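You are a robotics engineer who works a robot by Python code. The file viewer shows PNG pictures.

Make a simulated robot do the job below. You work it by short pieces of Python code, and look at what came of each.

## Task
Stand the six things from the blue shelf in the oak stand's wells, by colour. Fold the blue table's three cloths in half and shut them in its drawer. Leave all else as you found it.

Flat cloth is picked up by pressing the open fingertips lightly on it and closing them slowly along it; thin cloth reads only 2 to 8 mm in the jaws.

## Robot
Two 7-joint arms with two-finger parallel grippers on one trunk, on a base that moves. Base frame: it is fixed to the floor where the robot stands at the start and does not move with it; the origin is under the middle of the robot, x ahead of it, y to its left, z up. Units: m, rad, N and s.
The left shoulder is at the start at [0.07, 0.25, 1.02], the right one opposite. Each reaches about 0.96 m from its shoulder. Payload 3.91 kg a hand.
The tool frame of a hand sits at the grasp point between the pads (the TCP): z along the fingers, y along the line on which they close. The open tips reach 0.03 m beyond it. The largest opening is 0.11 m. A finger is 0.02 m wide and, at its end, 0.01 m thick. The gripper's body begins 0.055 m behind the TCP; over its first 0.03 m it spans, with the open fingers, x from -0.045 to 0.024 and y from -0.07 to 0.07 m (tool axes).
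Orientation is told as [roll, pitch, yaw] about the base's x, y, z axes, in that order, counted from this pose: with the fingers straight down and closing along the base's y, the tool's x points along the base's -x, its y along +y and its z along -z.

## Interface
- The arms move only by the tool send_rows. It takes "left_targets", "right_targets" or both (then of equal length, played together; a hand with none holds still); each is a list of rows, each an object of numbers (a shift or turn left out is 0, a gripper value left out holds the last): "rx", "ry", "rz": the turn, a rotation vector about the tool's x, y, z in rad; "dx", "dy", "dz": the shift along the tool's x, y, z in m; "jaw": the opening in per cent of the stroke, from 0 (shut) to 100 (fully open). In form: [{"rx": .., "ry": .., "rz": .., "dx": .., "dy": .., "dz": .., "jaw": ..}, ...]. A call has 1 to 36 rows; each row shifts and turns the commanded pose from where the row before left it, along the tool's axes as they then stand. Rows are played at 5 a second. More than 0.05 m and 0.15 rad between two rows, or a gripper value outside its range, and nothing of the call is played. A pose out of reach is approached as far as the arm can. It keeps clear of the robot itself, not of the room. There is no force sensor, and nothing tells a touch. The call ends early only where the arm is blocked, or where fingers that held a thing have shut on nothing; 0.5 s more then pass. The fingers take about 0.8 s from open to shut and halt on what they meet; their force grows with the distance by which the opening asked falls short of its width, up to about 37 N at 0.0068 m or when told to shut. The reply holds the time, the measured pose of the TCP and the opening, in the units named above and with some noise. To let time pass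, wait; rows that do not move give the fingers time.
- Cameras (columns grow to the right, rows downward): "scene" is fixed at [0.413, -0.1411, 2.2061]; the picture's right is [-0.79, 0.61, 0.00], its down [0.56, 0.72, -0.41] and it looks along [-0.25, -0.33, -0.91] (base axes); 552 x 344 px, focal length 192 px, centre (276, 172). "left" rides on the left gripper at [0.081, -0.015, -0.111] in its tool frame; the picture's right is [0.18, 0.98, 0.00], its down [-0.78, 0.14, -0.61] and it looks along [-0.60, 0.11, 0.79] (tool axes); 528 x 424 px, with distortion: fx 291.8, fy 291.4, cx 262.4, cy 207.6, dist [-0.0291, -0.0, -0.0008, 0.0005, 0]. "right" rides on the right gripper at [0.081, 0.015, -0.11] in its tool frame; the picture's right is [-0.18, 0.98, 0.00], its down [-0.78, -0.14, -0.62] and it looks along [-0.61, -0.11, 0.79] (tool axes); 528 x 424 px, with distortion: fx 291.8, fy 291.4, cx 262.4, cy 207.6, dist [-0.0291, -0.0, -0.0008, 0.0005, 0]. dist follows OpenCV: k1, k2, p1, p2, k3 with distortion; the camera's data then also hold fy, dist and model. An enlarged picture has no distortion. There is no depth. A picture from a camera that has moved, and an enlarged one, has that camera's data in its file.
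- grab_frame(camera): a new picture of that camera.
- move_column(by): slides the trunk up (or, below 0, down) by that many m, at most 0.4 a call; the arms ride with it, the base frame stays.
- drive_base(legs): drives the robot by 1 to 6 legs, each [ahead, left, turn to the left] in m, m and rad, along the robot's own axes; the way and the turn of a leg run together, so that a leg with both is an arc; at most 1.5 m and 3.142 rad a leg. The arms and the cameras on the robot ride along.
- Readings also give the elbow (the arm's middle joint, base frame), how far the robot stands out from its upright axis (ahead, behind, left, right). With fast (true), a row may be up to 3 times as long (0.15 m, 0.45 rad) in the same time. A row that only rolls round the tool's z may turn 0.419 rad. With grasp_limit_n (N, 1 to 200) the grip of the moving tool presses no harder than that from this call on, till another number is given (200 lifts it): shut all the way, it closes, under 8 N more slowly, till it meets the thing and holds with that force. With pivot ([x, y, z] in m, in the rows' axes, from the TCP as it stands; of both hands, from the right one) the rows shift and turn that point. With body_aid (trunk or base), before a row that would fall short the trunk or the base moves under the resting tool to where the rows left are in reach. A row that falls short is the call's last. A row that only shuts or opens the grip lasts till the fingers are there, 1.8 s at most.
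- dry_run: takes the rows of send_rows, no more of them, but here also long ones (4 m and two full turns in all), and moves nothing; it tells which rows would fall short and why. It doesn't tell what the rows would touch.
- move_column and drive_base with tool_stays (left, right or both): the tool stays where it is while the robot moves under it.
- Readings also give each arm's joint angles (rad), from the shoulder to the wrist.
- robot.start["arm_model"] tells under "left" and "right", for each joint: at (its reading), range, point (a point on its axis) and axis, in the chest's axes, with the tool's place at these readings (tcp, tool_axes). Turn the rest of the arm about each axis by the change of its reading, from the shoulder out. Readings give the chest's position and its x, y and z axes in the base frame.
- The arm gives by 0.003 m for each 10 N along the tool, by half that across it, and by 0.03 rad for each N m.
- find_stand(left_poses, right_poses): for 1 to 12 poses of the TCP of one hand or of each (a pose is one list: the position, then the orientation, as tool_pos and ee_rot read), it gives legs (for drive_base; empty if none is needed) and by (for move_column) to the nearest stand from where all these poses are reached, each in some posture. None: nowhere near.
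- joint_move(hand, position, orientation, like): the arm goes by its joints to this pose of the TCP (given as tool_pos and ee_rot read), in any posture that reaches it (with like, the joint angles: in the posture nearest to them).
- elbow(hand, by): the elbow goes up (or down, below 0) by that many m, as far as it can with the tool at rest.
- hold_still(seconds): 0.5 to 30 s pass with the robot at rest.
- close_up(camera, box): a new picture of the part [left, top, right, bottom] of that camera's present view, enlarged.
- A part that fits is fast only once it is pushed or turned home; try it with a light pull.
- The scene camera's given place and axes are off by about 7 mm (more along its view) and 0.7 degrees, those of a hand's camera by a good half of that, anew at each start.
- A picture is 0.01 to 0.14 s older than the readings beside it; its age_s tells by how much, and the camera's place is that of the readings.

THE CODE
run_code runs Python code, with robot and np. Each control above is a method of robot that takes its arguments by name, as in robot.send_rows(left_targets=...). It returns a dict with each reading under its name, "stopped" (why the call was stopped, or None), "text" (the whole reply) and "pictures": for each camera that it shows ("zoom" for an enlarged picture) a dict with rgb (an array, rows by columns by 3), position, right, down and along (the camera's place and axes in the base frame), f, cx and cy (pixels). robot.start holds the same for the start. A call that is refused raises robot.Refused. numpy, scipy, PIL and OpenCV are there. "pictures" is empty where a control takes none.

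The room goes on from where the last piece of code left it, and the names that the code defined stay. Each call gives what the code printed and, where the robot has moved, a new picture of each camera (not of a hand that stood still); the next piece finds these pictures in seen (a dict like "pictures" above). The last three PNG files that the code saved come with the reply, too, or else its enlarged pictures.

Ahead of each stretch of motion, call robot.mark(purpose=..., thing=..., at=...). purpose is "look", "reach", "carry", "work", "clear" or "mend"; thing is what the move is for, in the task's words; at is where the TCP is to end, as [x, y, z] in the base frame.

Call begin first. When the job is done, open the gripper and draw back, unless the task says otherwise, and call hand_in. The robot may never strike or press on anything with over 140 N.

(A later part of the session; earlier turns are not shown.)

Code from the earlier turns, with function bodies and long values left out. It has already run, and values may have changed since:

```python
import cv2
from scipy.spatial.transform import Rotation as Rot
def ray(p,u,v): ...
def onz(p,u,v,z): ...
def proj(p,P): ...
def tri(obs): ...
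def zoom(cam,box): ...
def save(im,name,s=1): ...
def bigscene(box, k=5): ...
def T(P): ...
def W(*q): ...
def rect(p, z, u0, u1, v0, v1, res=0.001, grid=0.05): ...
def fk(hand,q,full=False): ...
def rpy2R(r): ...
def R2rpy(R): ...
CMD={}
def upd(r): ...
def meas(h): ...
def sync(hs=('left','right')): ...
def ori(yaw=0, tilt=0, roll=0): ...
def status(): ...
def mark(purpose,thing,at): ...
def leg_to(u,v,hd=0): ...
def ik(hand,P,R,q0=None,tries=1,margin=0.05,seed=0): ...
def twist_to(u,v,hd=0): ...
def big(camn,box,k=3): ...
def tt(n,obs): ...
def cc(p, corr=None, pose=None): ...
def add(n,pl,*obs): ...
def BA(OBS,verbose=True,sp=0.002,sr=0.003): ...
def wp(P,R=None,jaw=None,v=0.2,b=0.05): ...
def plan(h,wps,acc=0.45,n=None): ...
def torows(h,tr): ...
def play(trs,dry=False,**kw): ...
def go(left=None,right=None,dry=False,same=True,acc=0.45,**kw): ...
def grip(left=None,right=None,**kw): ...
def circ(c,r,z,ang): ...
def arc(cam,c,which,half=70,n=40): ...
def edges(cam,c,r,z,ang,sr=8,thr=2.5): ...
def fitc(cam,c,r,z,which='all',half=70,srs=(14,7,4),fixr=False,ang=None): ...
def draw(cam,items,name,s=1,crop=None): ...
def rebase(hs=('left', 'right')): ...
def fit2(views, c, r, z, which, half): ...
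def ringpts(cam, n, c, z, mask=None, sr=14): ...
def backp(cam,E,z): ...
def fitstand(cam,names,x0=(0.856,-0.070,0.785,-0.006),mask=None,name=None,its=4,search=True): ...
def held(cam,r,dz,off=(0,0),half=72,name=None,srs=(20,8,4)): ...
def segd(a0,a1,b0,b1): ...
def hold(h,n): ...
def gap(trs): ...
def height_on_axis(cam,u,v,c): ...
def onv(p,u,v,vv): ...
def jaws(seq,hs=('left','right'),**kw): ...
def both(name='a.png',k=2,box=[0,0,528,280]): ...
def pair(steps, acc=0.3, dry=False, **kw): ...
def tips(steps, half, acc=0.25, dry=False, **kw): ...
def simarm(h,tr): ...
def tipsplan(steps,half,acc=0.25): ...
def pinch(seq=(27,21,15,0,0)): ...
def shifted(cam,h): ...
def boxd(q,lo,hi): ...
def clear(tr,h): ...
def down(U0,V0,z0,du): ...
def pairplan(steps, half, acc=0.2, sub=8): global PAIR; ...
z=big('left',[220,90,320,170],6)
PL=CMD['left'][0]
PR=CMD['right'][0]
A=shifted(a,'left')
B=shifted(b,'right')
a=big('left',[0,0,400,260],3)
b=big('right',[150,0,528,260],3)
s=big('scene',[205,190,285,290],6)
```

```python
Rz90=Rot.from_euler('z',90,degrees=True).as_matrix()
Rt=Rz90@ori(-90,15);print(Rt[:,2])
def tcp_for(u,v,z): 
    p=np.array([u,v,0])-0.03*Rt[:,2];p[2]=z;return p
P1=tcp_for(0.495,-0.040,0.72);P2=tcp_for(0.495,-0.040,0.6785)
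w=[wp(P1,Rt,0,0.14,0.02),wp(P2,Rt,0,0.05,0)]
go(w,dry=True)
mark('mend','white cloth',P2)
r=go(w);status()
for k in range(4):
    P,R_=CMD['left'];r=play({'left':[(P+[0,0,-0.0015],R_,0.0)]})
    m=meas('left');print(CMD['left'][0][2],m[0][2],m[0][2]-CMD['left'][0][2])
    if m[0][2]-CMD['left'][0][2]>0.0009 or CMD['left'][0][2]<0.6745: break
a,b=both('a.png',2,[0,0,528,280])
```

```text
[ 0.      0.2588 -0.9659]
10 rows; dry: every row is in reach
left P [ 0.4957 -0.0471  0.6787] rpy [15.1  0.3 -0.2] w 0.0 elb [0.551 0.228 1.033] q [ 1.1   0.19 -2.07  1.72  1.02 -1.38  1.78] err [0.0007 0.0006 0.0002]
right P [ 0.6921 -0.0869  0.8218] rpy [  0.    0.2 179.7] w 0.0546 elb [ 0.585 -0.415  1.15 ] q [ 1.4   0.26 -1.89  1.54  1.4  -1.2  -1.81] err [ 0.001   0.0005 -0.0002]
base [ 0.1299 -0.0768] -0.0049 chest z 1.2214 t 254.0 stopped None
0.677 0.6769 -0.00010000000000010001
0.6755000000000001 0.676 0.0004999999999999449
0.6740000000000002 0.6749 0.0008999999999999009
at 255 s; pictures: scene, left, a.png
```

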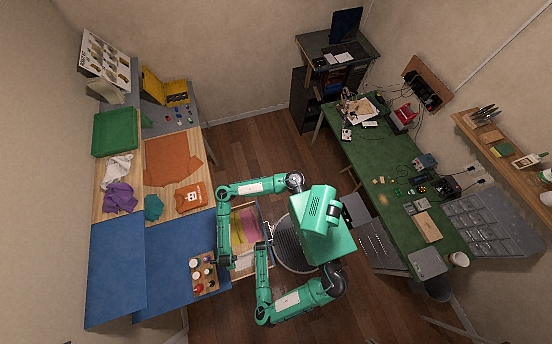

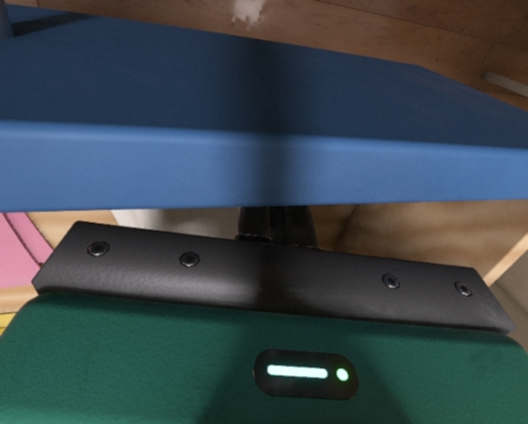

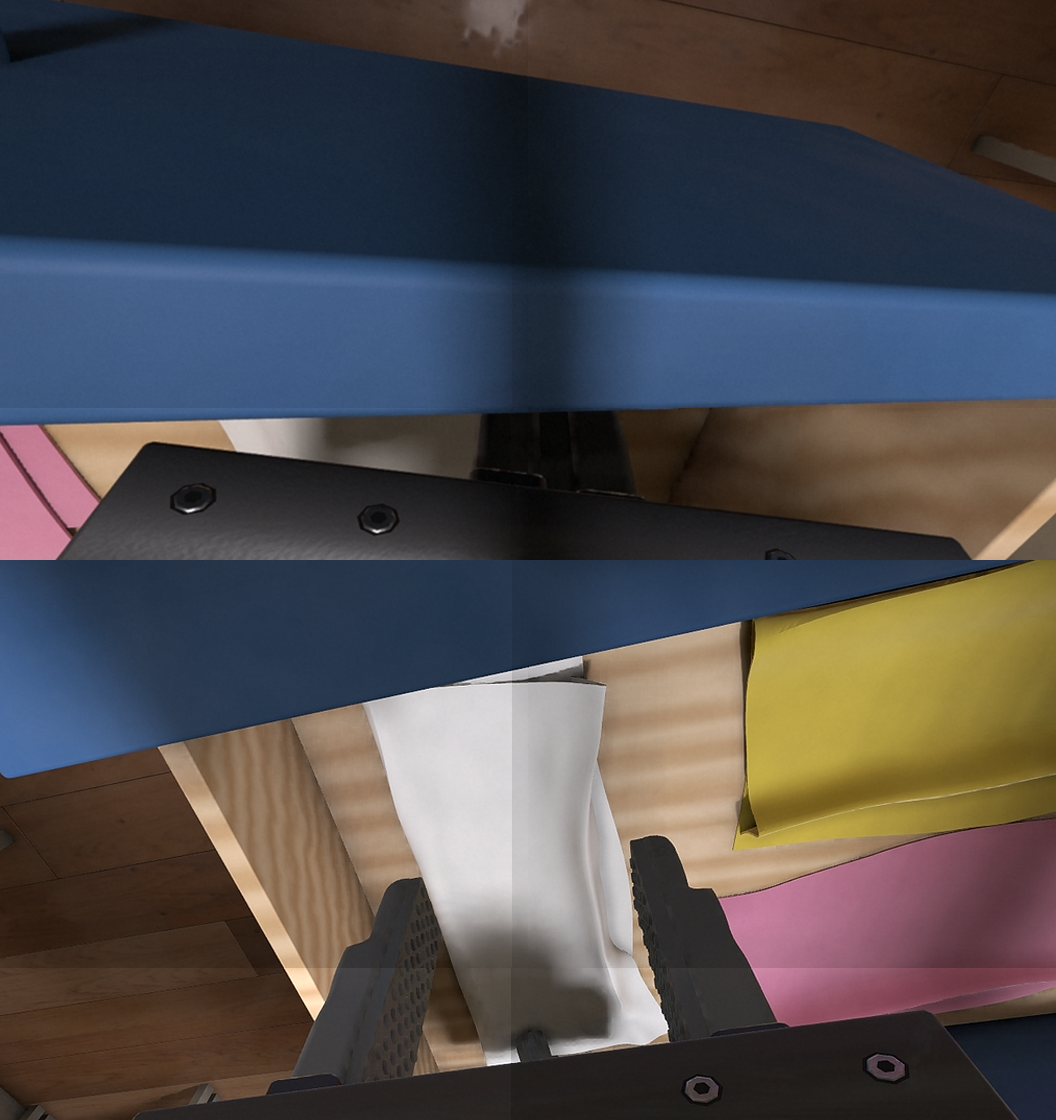

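```python
P=CMD['left'][0]
mark('mend','white cloth',P+[0,0.017,0])
r=go([wp(P+[0,0.018,0],Rt,0,0.025,0)]);status()
b=big('right',[200,150,380,270],4);save(b,'b.png')
P=CMD['left'][0]
mark('clear','white cloth',[0.495,-0.09,0.82])
r=go([wp(P+[0,-0.003,0.04],Rt,0,0.10,0.015),wp(np.array([0.495,-0.10,0.82]),Rz90@ori(-90,0),24,0.16,0)]);status()
a,b=both('a.png',2,[0,0,528,280])
```

```text
left P [ 0.4962 -0.0293  0.6747] rpy [15.   0.3 -0.2] w 0.0 elb [0.548 0.244 1.034] q [ 1.1   0.23 -2.08  1.74  1.   -1.37  1.77] err [0.0012 0.0004 0.0007]
right P [ 0.6921 -0.087   0.8218] rpy [  0.    0.2 179.7] w 0.0546 elb [ 0.585 -0.415  1.15 ] q [ 1.4   0.26 -1.89  1.54  1.4  -1.2  -1.81] err [ 0.001   0.0004 -0.0002]
base [ 0.1299 -0.0768] -0.0049 chest z 1.2214 t 256.5 stopped None
left P [ 0.4964 -0.1003  0.8202] rpy [-0.1  0.3  0.1] w 0.0277 elb [0.572 0.253 1.092] q [ 1.25  0.26 -1.87  2.    1.12 -1.37  1.84] err [ 0.0014 -0.0003  0.0002]
right P [ 0.6922 -0.0869  0.8218] rpy [  0.    0.2 179.7] w 0.0546 elb [ 0.585 -0.415  1.15 ] q [ 1.4   0.26 -1.89  1.54  1.4  -1.2  -1.81] err [ 0.0011  0.0005 -0.0002]
base [ 0.1299 -0.0768] -0.0049 chest z 1.2215 t 258.7 stopped None
at 259 s; pictures: scene, left, b.png, a.png
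```

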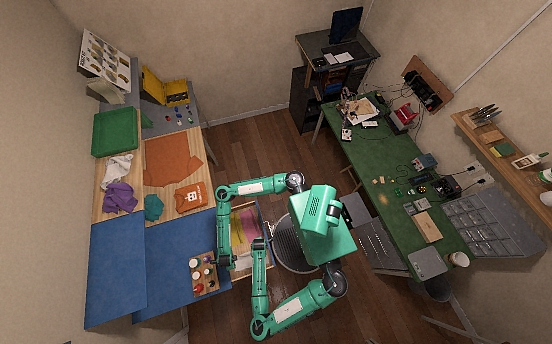

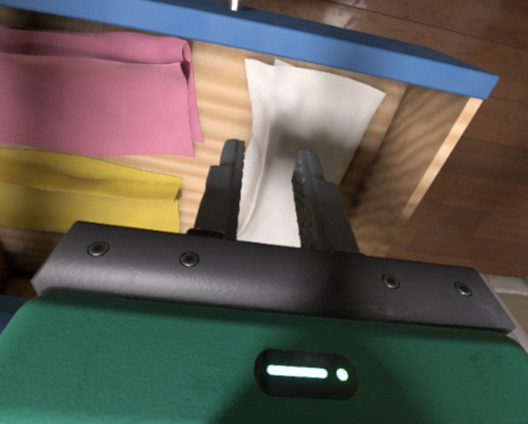

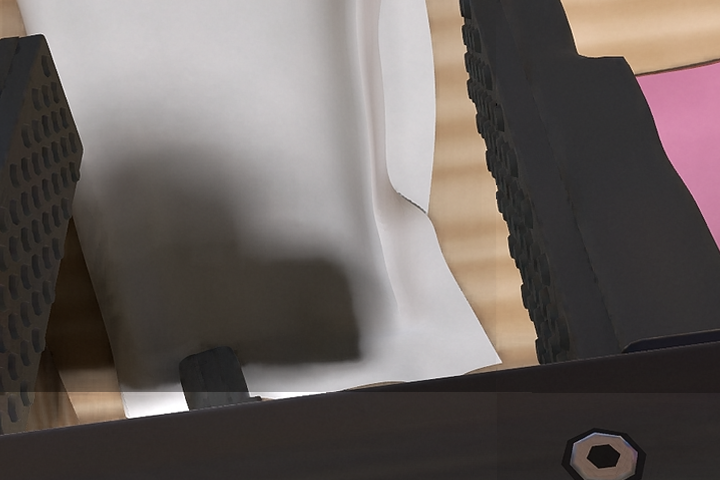

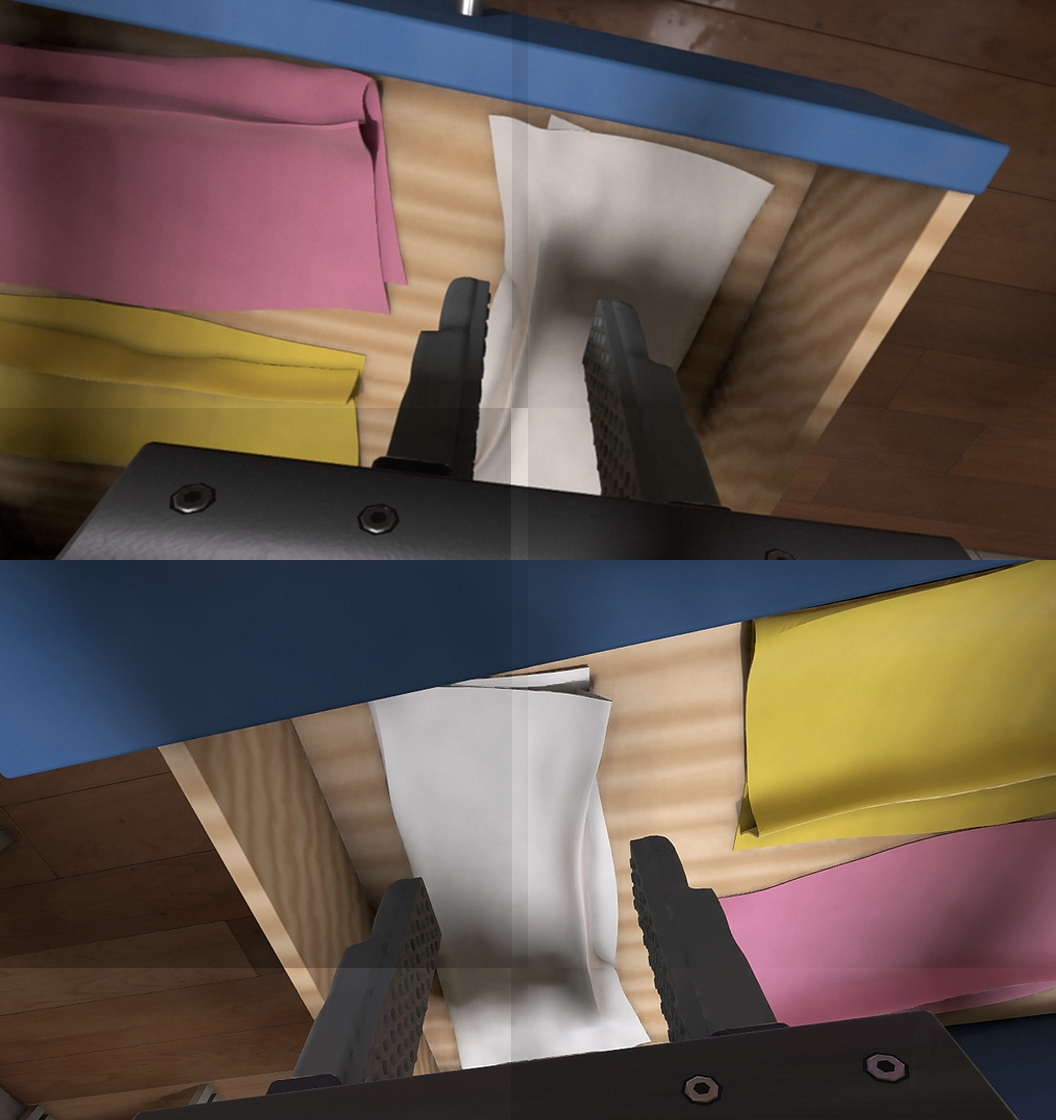

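```python
A=shifted(a,'left');B=shifted(b,'right')
nt=T(onz(A,490,115,0.641));nb=T(onz(A,551,114,0.639));ft=T(onz(B,611,141,0.643));fb=T(onz(B,589,107,0.639))
print('near',nt,nb,np.linalg.norm(nt-nb),'fold',T(onz(A,774,186,0.643)))
print('far',ft,fb,np.linalg.norm(ft-fb),'fold',T(onz(B,369,142,0.643)))
a=big('left',[200,40,400,260],4);b=big('right',[170,30,350,260],4)
save(np.hstack([rect(shifted(a,'left'),0.641,0.45,0.74,-0.17,0.04,0.0004,0.05),rect(shifted(b,'right'),0.641,0.45,0.74,-0.17,0.04,0.0004,0.05)]),'a.png')
save(a,'b.png')
```

```text
near [ 0.4701 -0.1228  0.641 ] [ 0.4654 -0.0962  0.639 ] 0.027117456639645945 fold [0.4768 0.0131 0.643 ]
far [ 0.7025 -0.1264  0.643 ] [ 0.7176 -0.1185  0.639 ] 0.017530899374573635 fold [ 0.7236 -0.017   0.643 ]
at 259 s; pictures: a.png, b.png
```

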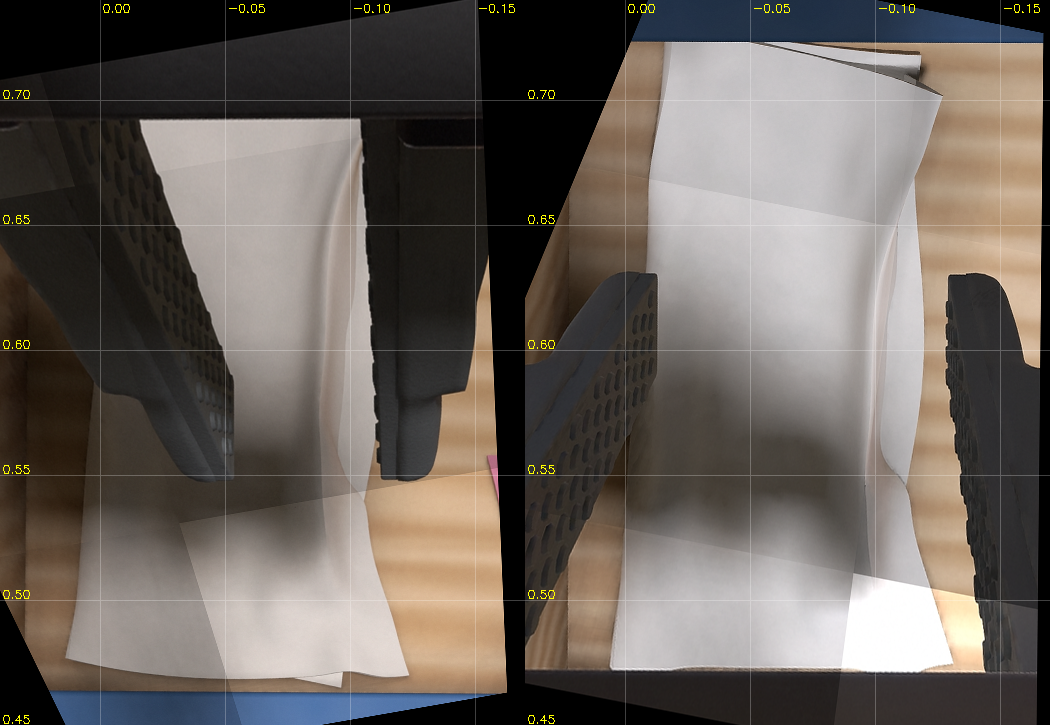

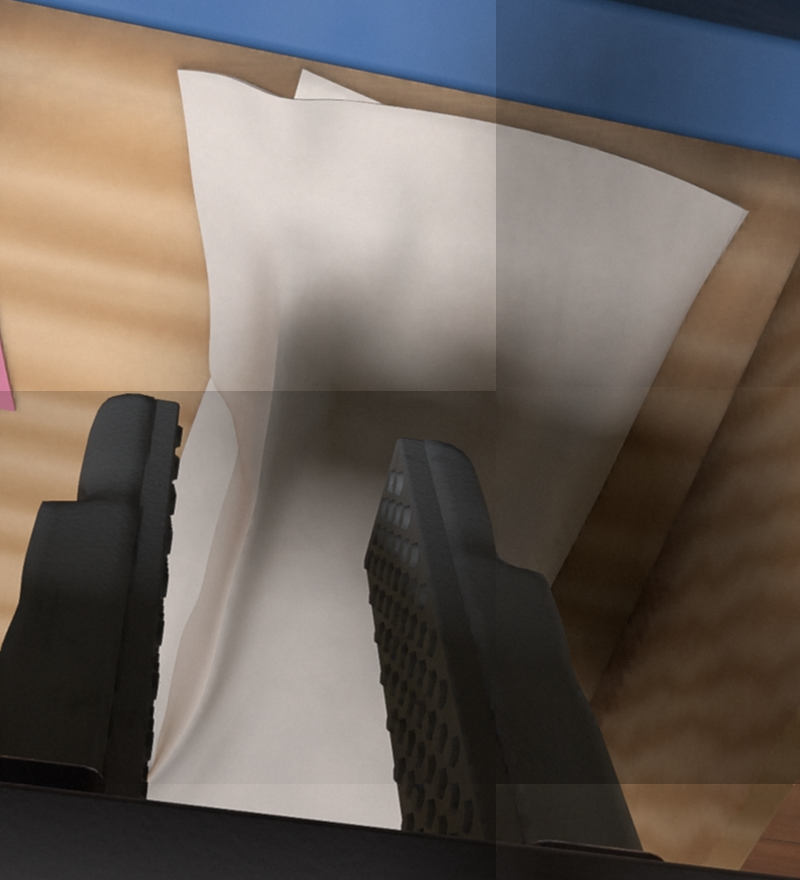

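```python
Rp=ori(-90,25);ax=Rp[:,2];print(ax)
nn=np.array([np.cos(np.radians(25)),0,np.sin(np.radians(25))])
bar=np.array([0.401,-0.21,0.686])
Pc=bar+0.012*ax-0.0155*nn-0.03*ax;print(Pc)
wl=[wp([0.375,-0.19,0.80],ori(-75,18),5,0.2,0.04),wp(Pc+[-0.024,0,0.035],Rp,0,0.14,0.015),wp(Pc+[-0.016,0,0],Rp,0,0.08,0)]
wr=[wp([0.66,-0.22,0.93],ori(160,0),None,0.22,0.06),wp([0.52,-0.44,0.97],ori(100,10),100,0.22,0)]
trs={h:plan(h,w) for h,w in(('left',wl),('right',wr))};N=max(len(t) for t in trs.values());print({h:len(t) for h,t in trs.items()})
trs={h:plan(h,w,0.45,N) for h,w in(('left',wl),('right',wr))}
print(gap(trs))
play({h:list(t) for h,t in trs.items()},dry=True)
for h in trs: print(simarm(h,trs[h]))
full=trs['left']+[(Pc+[u,0,0],Rp,0) for u in np.linspace(0,0.32,9)]
play({'left':list(full)},dry=True)
```

```text
[ 0.4226  0.     -0.9063]
[ 0.3793 -0.21    0.6958]
{'left': 18, 'right': 14}
[0.2  0.2  0.21 0.22 0.23 0.24 0.25 0.26 0.26 0.27 0.27 0.28 0.29 0.31 0.32 0.33 0.34 0.34]
18 rows; dry: every row is in reach
[(np.float64(3.30182868891785e-07), array([ 1.2501,  0.239 , -1.8783,  1.997 ,  1.114 , -1.3787,  1.8231]), array([0.5748, 0.2481, 1.0912]), array([ 0.4905, -0.1033,  1.0095])), (np.float64(6.77553082807012e-07), array([ 1.2574,  0.2058, -1.9003,  2.0014,  1.0987, -1.3883,  1.7811]), array([0.5777, 0.2352, 1.0928]), array([ 0.4789, -0.1116,  1.0081])), (np.float64(9.329859785777851e-07), array([ 1.2672,  0.1591, -1.9305,  2.0064,  1.0779, -1.4006,  1.7237]), array([0.5811, 0.2169, 1.0952]), array([ 0.4626, -0.1226,  1.0059])), (np.float64(9.425452128371416e-07), array([ 1.2766,  0.111 , -1.9605,  2.0104,  1.0575, -1.4117,  1.6661]), array([0.5837, 0.1979, 1.0977]), array([ 0.446 , -0.1329,  1.0036])), (np.float64(9.543334599627284e-07), array([ 1.2856,  0.0617, -1.9903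,  2.0131,  1.0376, -1.4216,  1.6084]), array([0.5853, 0.1784, 1.1005]), array([ 0.4293, -0.1426,  1.0012])), (np.float64(9.69124462804142e-07), array([ 1.2943,  0.0113, -2.0196,  2.0147,  1.0182, -1.4301,  1.5502]), array([0.586 , 0.1585, 1.1034]), array([ 0.4124, -0.1516,  0.9985])), (np.float64(9.86746119280335e-07), array([ 1.3026, -0.0398, -2.0486,  2.015 ,  0.9994, -1.4371,  1.4914]), array([0.5856, 0.1383, 1.1064]), array([ 0.3955, -0.1598,  0.9958])), (np.float64(1.0074179932648357e-06), array([ 1.3107, -0.0917, -2.077 ,  2.0142,  0.9812, -1.4426,  1.4319]), array([0.5841, 0.118 , 1.1096]), array([ 0.3786, -0.1673,  0.9929])), (np.float64(1.0316492368448424e-06), array([ 1.3185, -0.1439, -2.1048,  2.0123,  0.9637, -1.4464,  1.3714]), array([0.5816, 0.0976, 1.113 ]), array([ 0.362 , -0.1742,  0.9898])), (np.float64(1.0567305763487503e-06), array([ 1.3261, -0.1964, -2.132 ,  2.0093,  0.9468, -1.4484,  1.3098]), array([0.578 , 0.0773, 1.1165]), array([ 0.3456, -0.1803,  0.9867])), (np.float64(1.0879490206528432e-06), array([ 1.3333, -0.2491, -2.1589,  2.0049,  0.9302, -1.4481,  1.247 ]), array([0.5733, 0.0573, 1.1201]), array([ 0.3295, -0.1858,  0.9833])), (np.float64(1.187925312951762e-06), array([ 1.329 , -0.297 , -2.1959,  1.9863,  0.9053, -1.4382,  1.1899]), array([0.567 , 0.0395, 1.1193]), array([ 0.3162, -0.1905,  0.9728])), (np.float64(1.3503727200355677e-06), array([ 1.3117, -0.3496, -2.2437,  1.9482,  0.8823, -1.4425,  1.1539]), array([0.5579, 0.0203, 1.1142]), array([ 0.3032, -0.197 ,  0.9557])), (np.float64(2.317475866061945e-06), array([ 1.2692, -0.3906, -2.2947,  1.8967,  0.8431, -1.4525,  1.1031]), array([0.5467, 0.0059, 1.1004]), array([ 0.2907, -0.2031,  0.9329])), (np.float64(4.128332750148311e-06), array([ 1.1918, -0.3994, -2.3257,  1.8417,  0.7773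, -1.4903,  1.0193]), array([0.5349, 0.0031, 1.0743]), array([ 0.279 , -0.2083,  0.9097])), (np.float64(1.5563777503252812e-06), array([ 1.1568, -0.4005, -2.3497,  1.8036,  0.7466, -1.4845,  0.99  ]), array([0.5294, 0.003 , 1.0625]), array([ 0.2774, -0.2099,  0.8937])), (np.float64(1.1410662318756705e-06), array([ 1.1283, -0.3916, -2.3682,  1.7668,  0.7222, -1.465 ,  0.9751]), array([0.526 , 0.0065, 1.0523]), array([ 0.2807, -0.21  ,  0.8784])), (np.float64(8.588928627582192e-07), array([ 1.1071, -0.3834, -2.3782,  1.741 ,  0.7041, -1.453 ,  0.9624]), array([0.5236, 0.0096, 1.0447]), array([ 0.2831, -0.21  ,  0.868 ]))]
[(np.float64(3.8124554979239763e-07), array([ 1.4071,  0.2829, -1.8909,  1.5489,  1.4103, -1.204 , -1.8087]), array([ 0.5849, -0.4214,  1.1522]), array([ 0.69  , -0.0929,  1.0165])), (np.float64(1.669690657897022e-06), array([ 1.4252,  0.3221, -1.887 ,  1.5953,  1.4136, -1.2138, -1.7705]), array([ 0.5822, -0.4365,  1.1598]), array([ 0.6868, -0.1065,  1.0276])), (np.float64(2.4094132063280898e-06), array([ 1.4537,  0.3845, -1.8804,  1.6648,  1.4211, -1.23  , -1.7139]), array([ 0.5764, -0.4602,  1.1717]), array([ 0.6817, -0.1282,  1.0452])), (np.float64(2.519408275123699e-06), array([ 1.4875,  0.4584, -1.872 ,  1.7401,  1.4336, -1.2501, -1.6537]), array([ 0.567 , -0.4877,  1.1855]), array([ 0.6756, -0.1541,  1.0663])), (np.float64(2.209373429009752e-06), array([ 1.5211,  0.5323, -1.8634,  1.8082,  1.4497, -1.2713, -1.6006]), array([ 0.5553, -0.5143,  1.1987]), array([ 0.6695, -0.1799,  1.0872])), (np.float64(2.054363211121318e-06), array([ 1.5503,  0.6046, -1.8573,  1.8706,  1.4631, -1.2898, -1.5495]), array([ 0.5413, -0.5393,  1.2095]), array([ 0.6619, -0.2049,  1.1048])), (np.float64(2.4660539034549488e-06), array([ 1.5718,  0.6785, -1.8545,  1.9344,  1.4622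, -1.2988, -1.4779]), array([ 0.525 , -0.5638,  1.2169]), array([ 0.6506, -0.2296,  1.1176])), (np.float64(3.1224465475438785e-06), array([ 1.5847,  0.755 , -1.8547,  2.002 ,  1.443 , -1.2978, -1.3803]), array([ 0.5059, -0.5878,  1.2208]), array([ 0.6353, -0.2539,  1.1255])), (np.float64(3.165382600588215e-06), array([ 1.5913,  0.8313, -1.858 ,  2.0674,  1.416 , -1.2945, -1.2826]), array([ 0.4852, -0.6102,  1.2224]), array([ 0.6182, -0.277 ,  1.1296])), (np.float64(2.9950118687711887e-06), array([ 1.5969,  0.9092, -1.8611,  2.1287,  1.3887, -1.293 , -1.1906]), array([ 0.4622, -0.6313,  1.2234]), array([ 0.6008, -0.2997,  1.1334])), (np.float64(2.798389401485223e-06), array([ 1.602 ,  0.9893, -1.8638,  2.1855,  1.3621, -1.2932, -1.1054]), array([ 0.437 , -0.6512,  1.224 ]), array([ 0.5834, -0.322 ,  1.1372])), (np.float64(2.5927201015385484e-06), array([ 1.6068,  1.0717, -1.8659,  2.2378,  1.3369, -1.2948, -1.0273]), array([ 0.4096, -0.6694,  1.2241]), array([ 0.566 , -0.344 ,  1.1408])), (np.float64(2.3807227676620893e-06), array([ 1.6114,  1.1565, -1.8673,  2.2852,  1.3135, -1.2973, -0.957 ]), array([ 0.3798, -0.6858,  1.2239]), array([ 0.5486, -0.3656,  1.1445])), (np.float64(2.1682033272364807e-06), array([ 1.616 ,  1.2439, -1.8679,  2.3276,  1.2924, -1.3003, -0.8947]), array([ 0.3478, -0.6999,  1.2233]), array([ 0.5313, -0.3868,  1.1481])), (np.float64(1.9604533413231284e-06), array([ 1.6207,  1.3336, -1.8673,  2.3647,  1.2741, -1.3035, -0.8406]), array([ 0.3138, -0.7114,  1.2224]), array([ 0.514 , -0.4077,  1.1516])), (np.float64(1.5109422683012403e-06), array([ 1.6249,  1.4108, -1.8658,  2.3916,  1.2612, -1.3062, -0.8015]), array([ 0.2839, -0.7189,  1.2213]), array([ 0.4996, -0.4251,  1.1546])), (np.float64(8.889397418258943e-07), array([ 1.6276,  1.4596, -1.8643,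  2.4063,  1.2544, -1.3078, -0.7799]), array([ 0.2647, -0.7224,  1.2205]), array([ 0.4906, -0.4358,  1.1564])), (np.float64(3.471330152152712e-07), array([ 1.6287,  1.4794, -1.8636,  2.4118,  1.2519, -1.3084, -0.7718]), array([ 0.2569, -0.7236,  1.2201]), array([ 0.4871, -0.4401,  1.1571]))]
27 rows; dry: every row is in reach
at 259 s; pictures: scene
```

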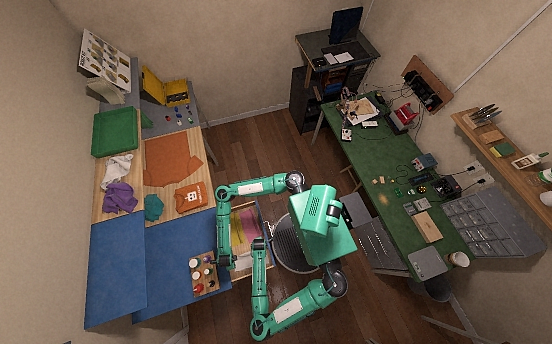

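```python
def pushpose(u,th):
    R=ori(-90,th);a_=R[:,2];n_=np.array([np.cos(np.radians(th)),0,np.sin(np.radians(th))])
    return np.array([u,-0.21,0.686])+0.013*a_-0.0155*n_-0.03*a_,R
P0,R0p=pushpose(0.401,15)
wl=[wp([0.378,-0.19,0.80],ori(-75,12),5,0.2,0.04),wp(P0+[-0.022,0,0.04],R0p,0,0.16,0.015),wp(P0+[-0.016,0,0],R0p,0,0.09,0)]
wr=[wp([0.66,-0.22,0.93],ori(160,0),None,0.22,0.06),wp([0.55,-0.43,0.97],ori(105,10),100,0.22,0)]
mark('reach','drawer',P0+[-0.016,0,0])
r=go(wl,wr);status()
a=big('left',[0,0,528,280],2);save(a,'a.png')
s=big('scene',[205,190,285,290],6);save(s,'b.png',2)
```

```text
left P [ 0.3669 -0.21    0.6985] rpy [ 14.9   0.2 -89.8] w 0.0 elb [0.515 0.086 0.988] q [ 0.96 -0.17 -2.15  1.76  0.66 -1.48  0.68] err [0.0013 0.     0.0001]
right P [ 0.5505 -0.4301  0.9697] rpy [ -9.7   2.7 104.7] w 0.1086 elb [ 0.294 -0.718  1.224] q [ 1.64  1.38 -1.87  2.35  1.27 -1.31 -0.82] err [ 0.0005 -0.0001 -0.0003]
base [ 0.1299 -0.0768] -0.0049 chest z 1.2222 t 263.3 stopped None
at 263 s; pictures: scene, right, left, a.png, b.png
```

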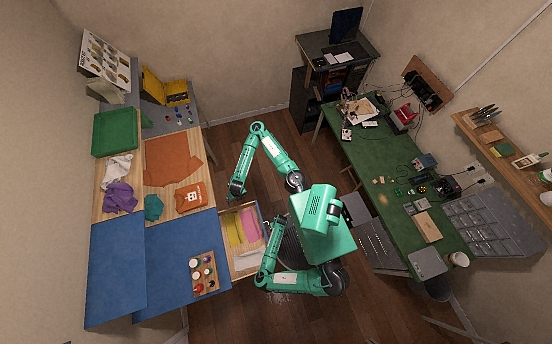

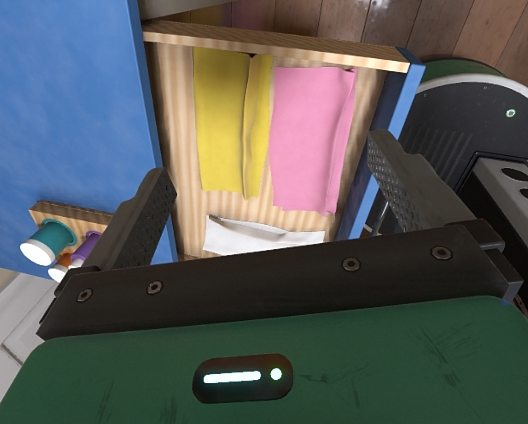

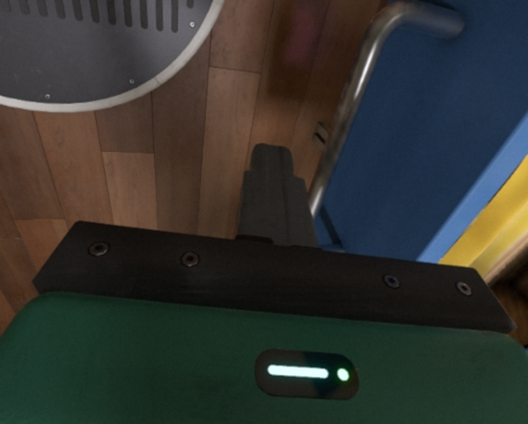

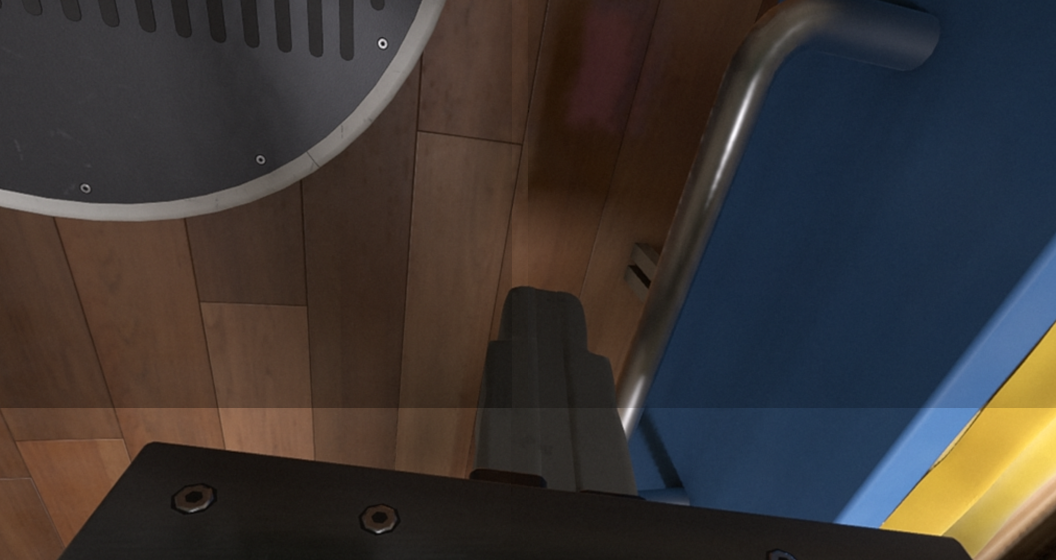

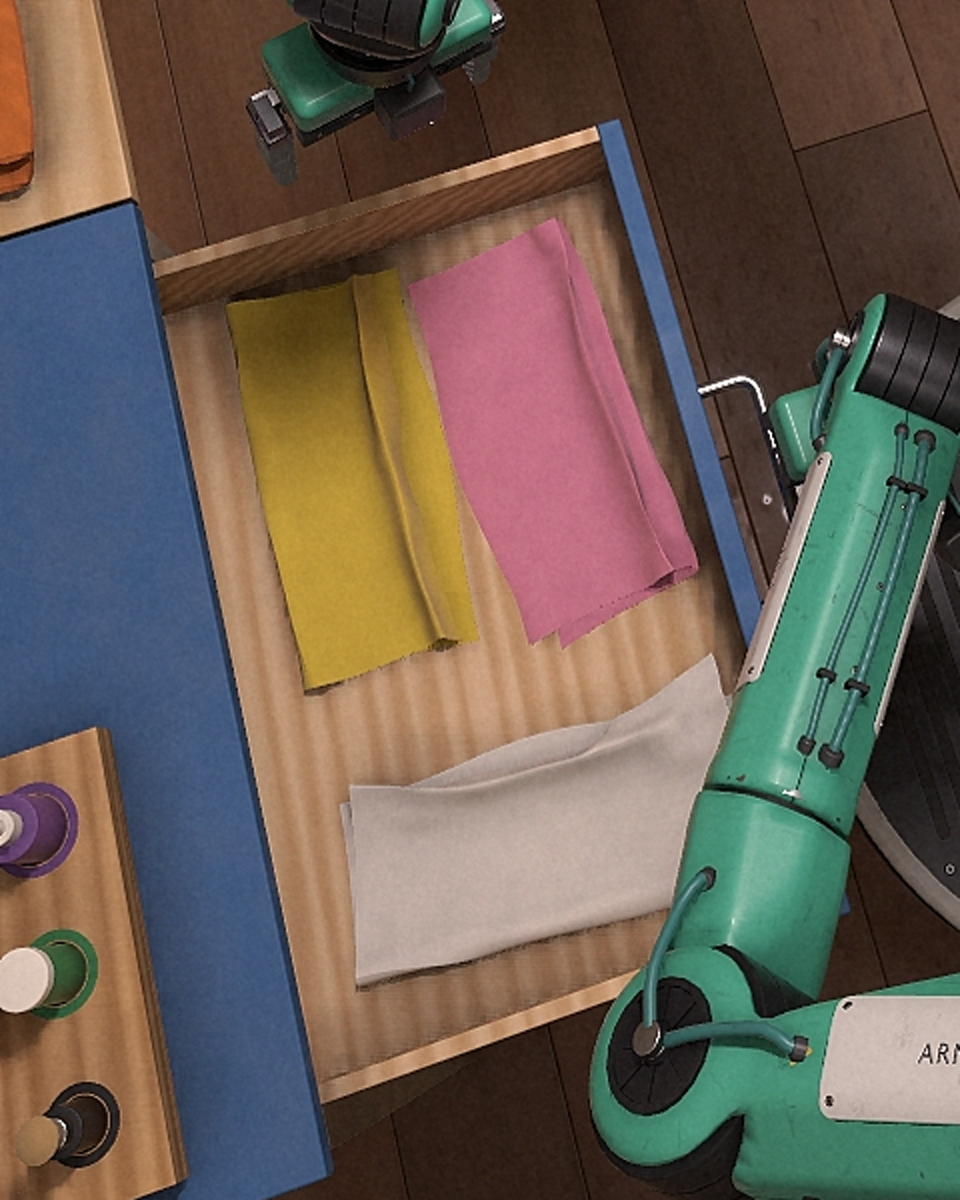

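```python
A=cc(a)
for u,v in((735,100),(690,230),(650,340),(628,415)): print(T(onz(A,u,v,0.686)))
# the handle's post, where it meets the drawer's face
print('post',T(onz(A,925,42,0.686)))
b=big('right',[170,30,390,270],4);save(b,'a.png')
```

```text
[ 0.4008 -0.1488  0.686 ]
[ 0.4011 -0.1755  0.686 ]
[ 0.4009 -0.2048  0.686 ]
[ 0.4024 -0.2296  0.686 ]
post [ 0.4396 -0.1331  0.686 ]
at 263 s; pictures: a.png
```

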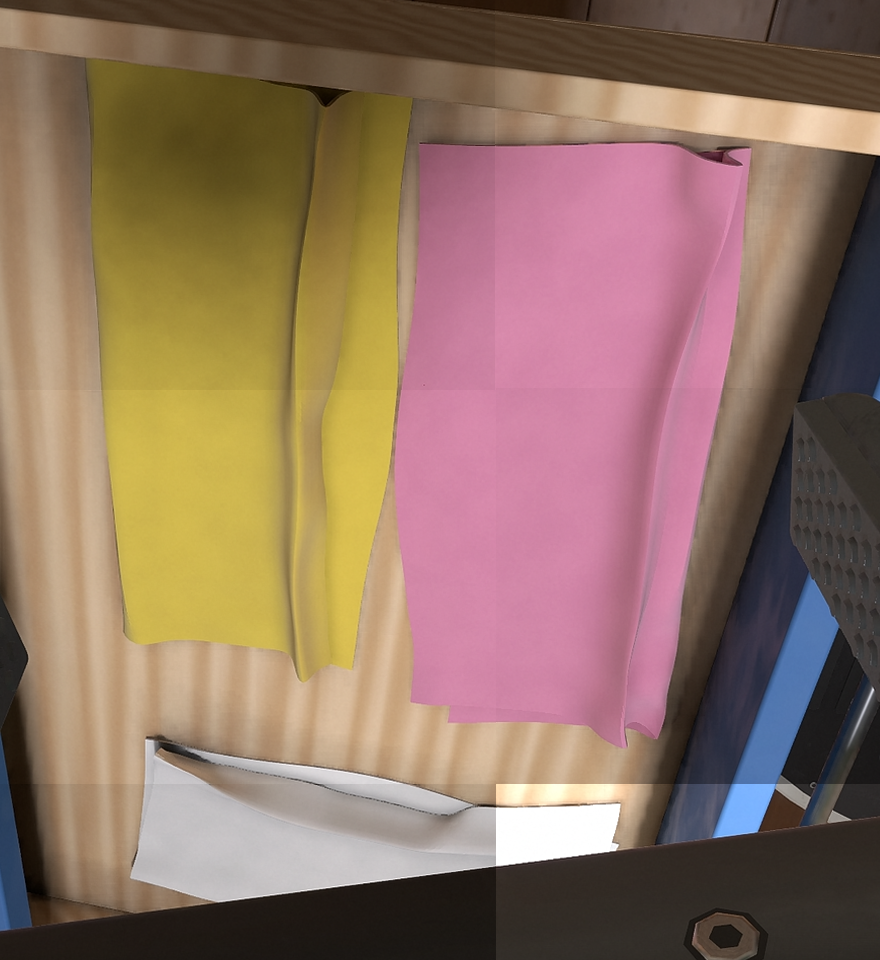

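```python
w=[wp(*pushpose(0.404,15),0,0.04,0),wp(*pushpose(0.690,25),0,0.13,0),wp(*pushpose(0.711,25),0,0.035,0)]
mark('work','drawer',pushpose(0.717,25)[0])
r=go(w,acc=0.25);status()
if not r['stopped']:
    e0=CMD['left'][0][0]-meas('left')[0][0];print('lag',e0)
    for u in(0.7145,0.718,0.721):
        p,R_=pushpose(u,25);r=play({'left':[(p,R_,0.0)]});m=meas('left')[0];e=p[0]-m[0];print(u,m,e)
        if r['stopped'] or e>e0+0.002: break
a=big('left',[0,0,528,280],2);save(a,'a.png')
b=big('right',[0,0,528,280],2);save(b,'b.png')
```

```text
left P [ 0.6895 -0.212   0.6946] rpy [ 24.6  -0.2 -90.1] w 0.0 elb [0.559 0.109 1.052] q [ 1.15 -0.11 -2.02  1.2   0.79 -1.07  0.15] err [-0.0003 -0.002  -0.0003]
right P [ 0.5505 -0.4303  0.9697] rpy [ -9.7   2.7 104.7] w 0.1086 elb [ 0.293 -0.718  1.223] q [ 1.64  1.38 -1.86  2.35  1.27 -1.31 -0.82] err [ 0.0005 -0.0003 -0.0003]
base [ 0.1299 -0.0768] -0.0049 chest z 1.2217 t 267.3 stopped None
lag 0.00027829756633501734
0.7145 [ 0.6925 -0.2118  0.6944] 0.0007753695981616016
0.718 [ 0.6963 -0.2117  0.6943] 0.0005130530309011005
0.721 [ 0.6963 -0.2116  0.6944] 0.0034184183498745524
at 269 s; pictures: scene, left, a.png, b.png
```

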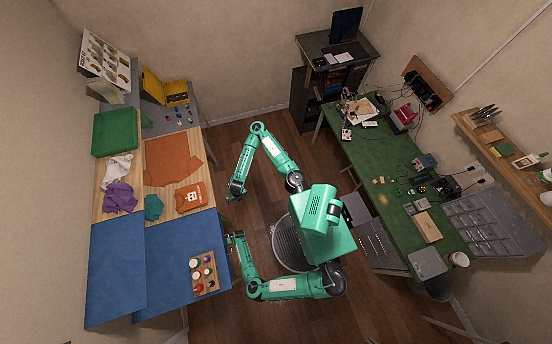

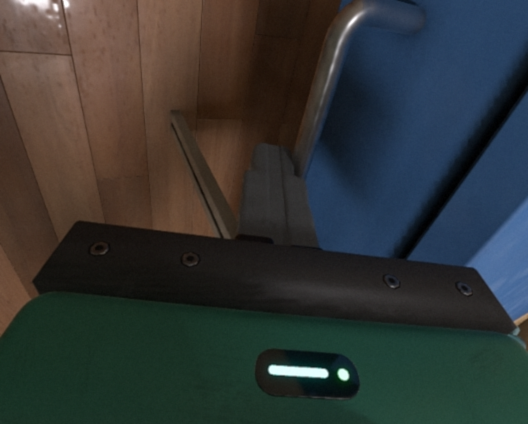

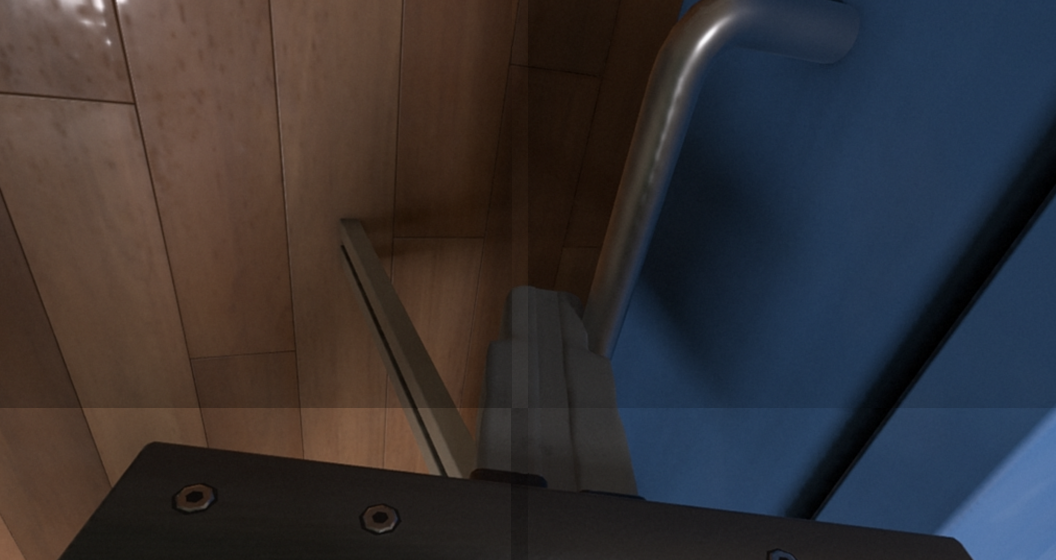

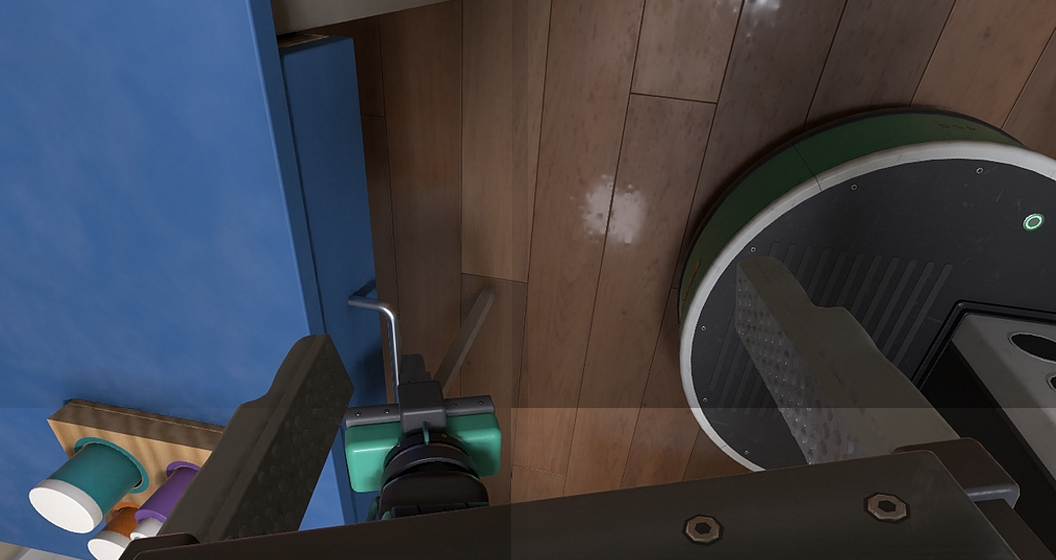

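```python
A=cc(a)
print([T(onz(A,u,v,0.686)) for u,v in((680,80),(640,200),(605,320))])
P,R_=CMD['left']
end=np.array([0.52,-0.03,0.92])
w=[wp(P+[-0.06,0,0.025],R_,0,0.12,0.03),wp([0.58,-0.14,0.83],ori(-85,15),60,0.22,0.04),wp(end,ori(-75,10),100,0.22,0)]
go(w,dry=True)
mark('clear','drawer',end)
r=go(w);status()
s=big('scene',[150,195,260,310],6);save(s,'a.png',1.5)
a=big('left',[0,0,528,280],2);b=big('right',[0,0,528,300],2);save(np.vstack([a['rgb'],b['rgb']]),'b.png')
```

```text
[array([ 0.7182, -0.1489,  0.686 ]), array([ 0.7171, -0.1716,  0.686 ]), array([ 0.7171, -0.2008,  0.686 ])]
12 rows; dry: every row is in reach
left P [ 0.5212 -0.03    0.9195] rpy [  9.5  -2.7 -75.3] w 0.1095 elb [0.567 0.328 1.172] q [ 1.45  0.45 -1.82  2.26  1.12 -1.46  0.56] err [ 0.0012  0.     -0.0005]
right P [ 0.5504 -0.4301  0.9695] rpy [ -9.7   2.7 104.7] w 0.1086 elb [ 0.292 -0.718  1.223] q [ 1.64  1.39 -1.87  2.35  1.27 -1.31 -0.83] err [ 0.0004 -0.0001 -0.0005]
base [ 0.1299 -0.0768] -0.0049 chest z 1.222 t 271.7 stopped None
at 272 s; pictures: scene, left, a.png, b.png
```

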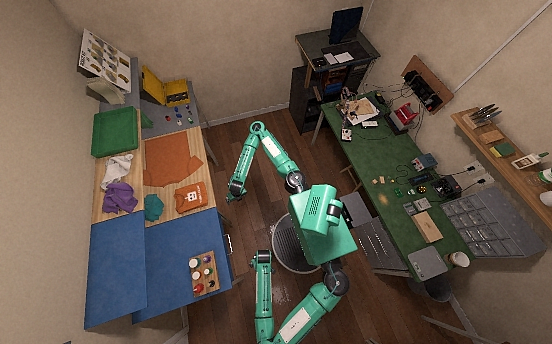

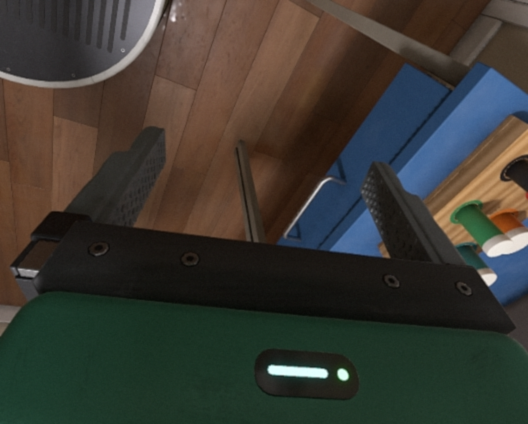

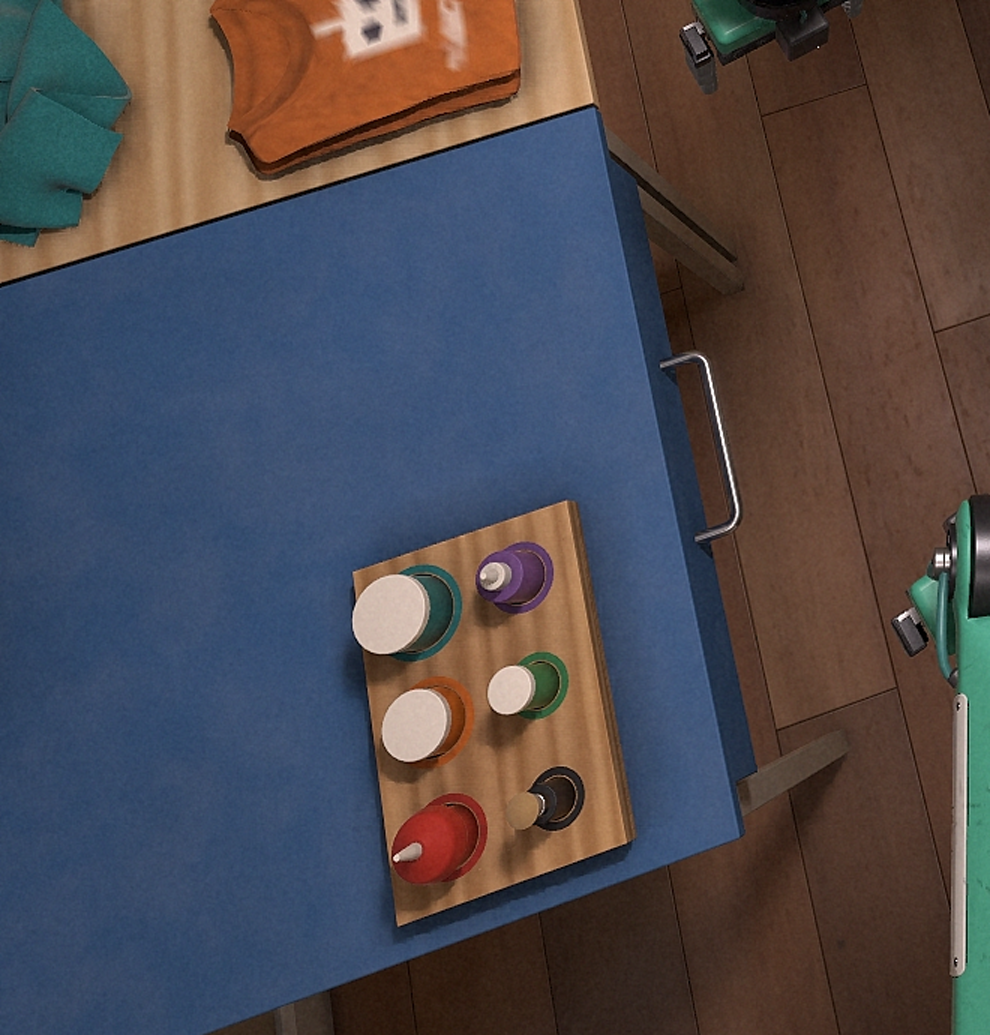

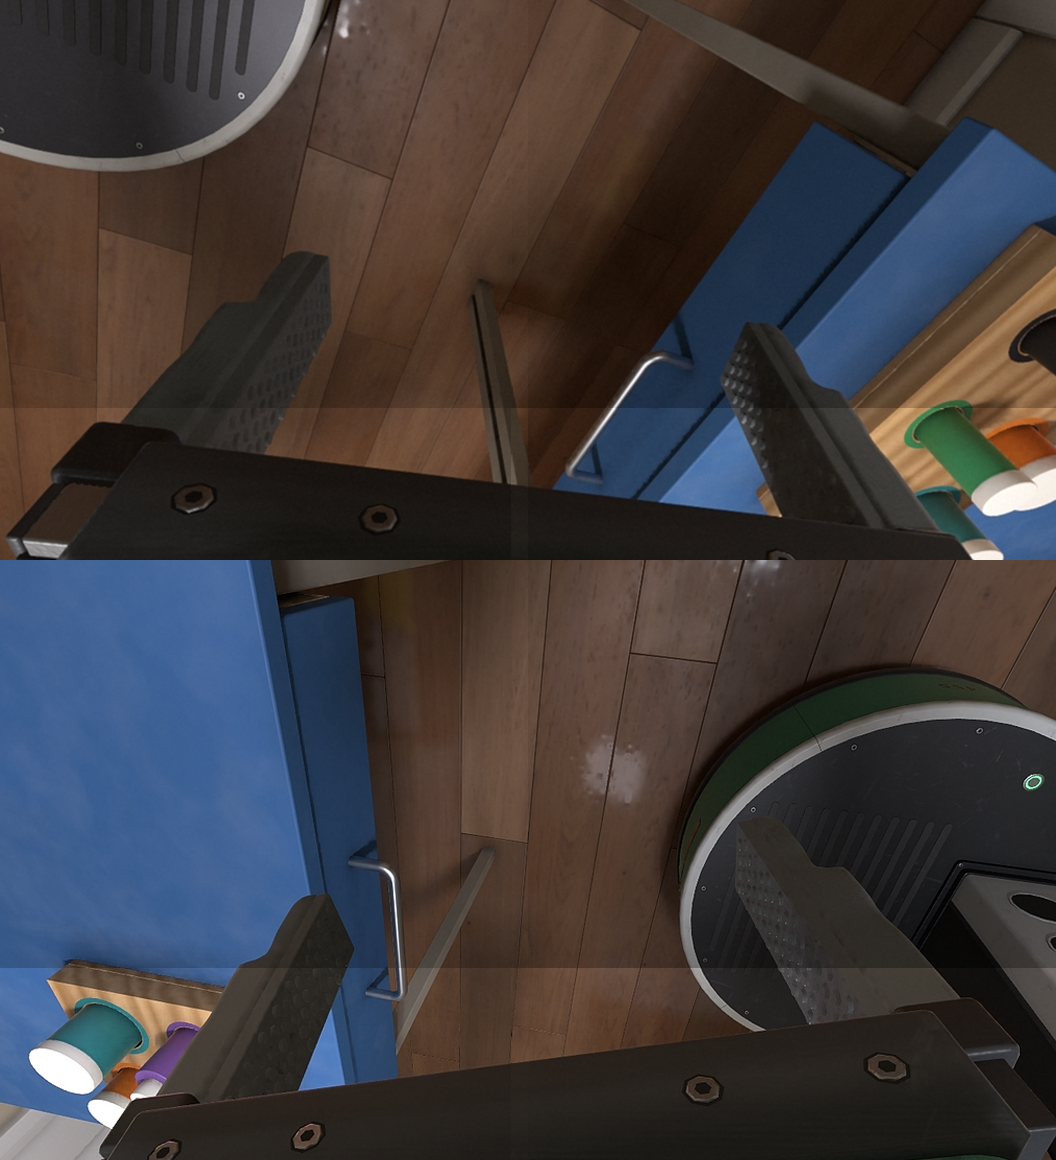

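```python
s0=robot.start['pictures']['scene']['rgb'];s1=robot.grab_frame(camera='scene')['pictures']['scene']['rgb']
d=np.abs(cv2.GaussianBlur(s0,(3,3),0).astype(int)-cv2.GaussianBlur(s1,(3,3),0).astype(int)).max(2)
dd=np.repeat(np.clip(d*4,0,255).astype(np.uint8)[...,None],3,2)
save(np.vstack([s0,s1,dd]),'a.png',2)
```

```text
at 272 s; pictures: none, as the robot has not moved
```

View /tmp/a.png

```text
The path /tmp/a.png does not exist. Please provide a valid path.
```

```python
s1=robot.grab_frame(camera='scene')['pictures']['scene']['rgb']
save(np.vstack([s0,s1]),'cmp1.png',2);save(dd,'cmp2.png',2)
```

```text
at 272 s; pictures: cmp1.png, cmp2.png
```

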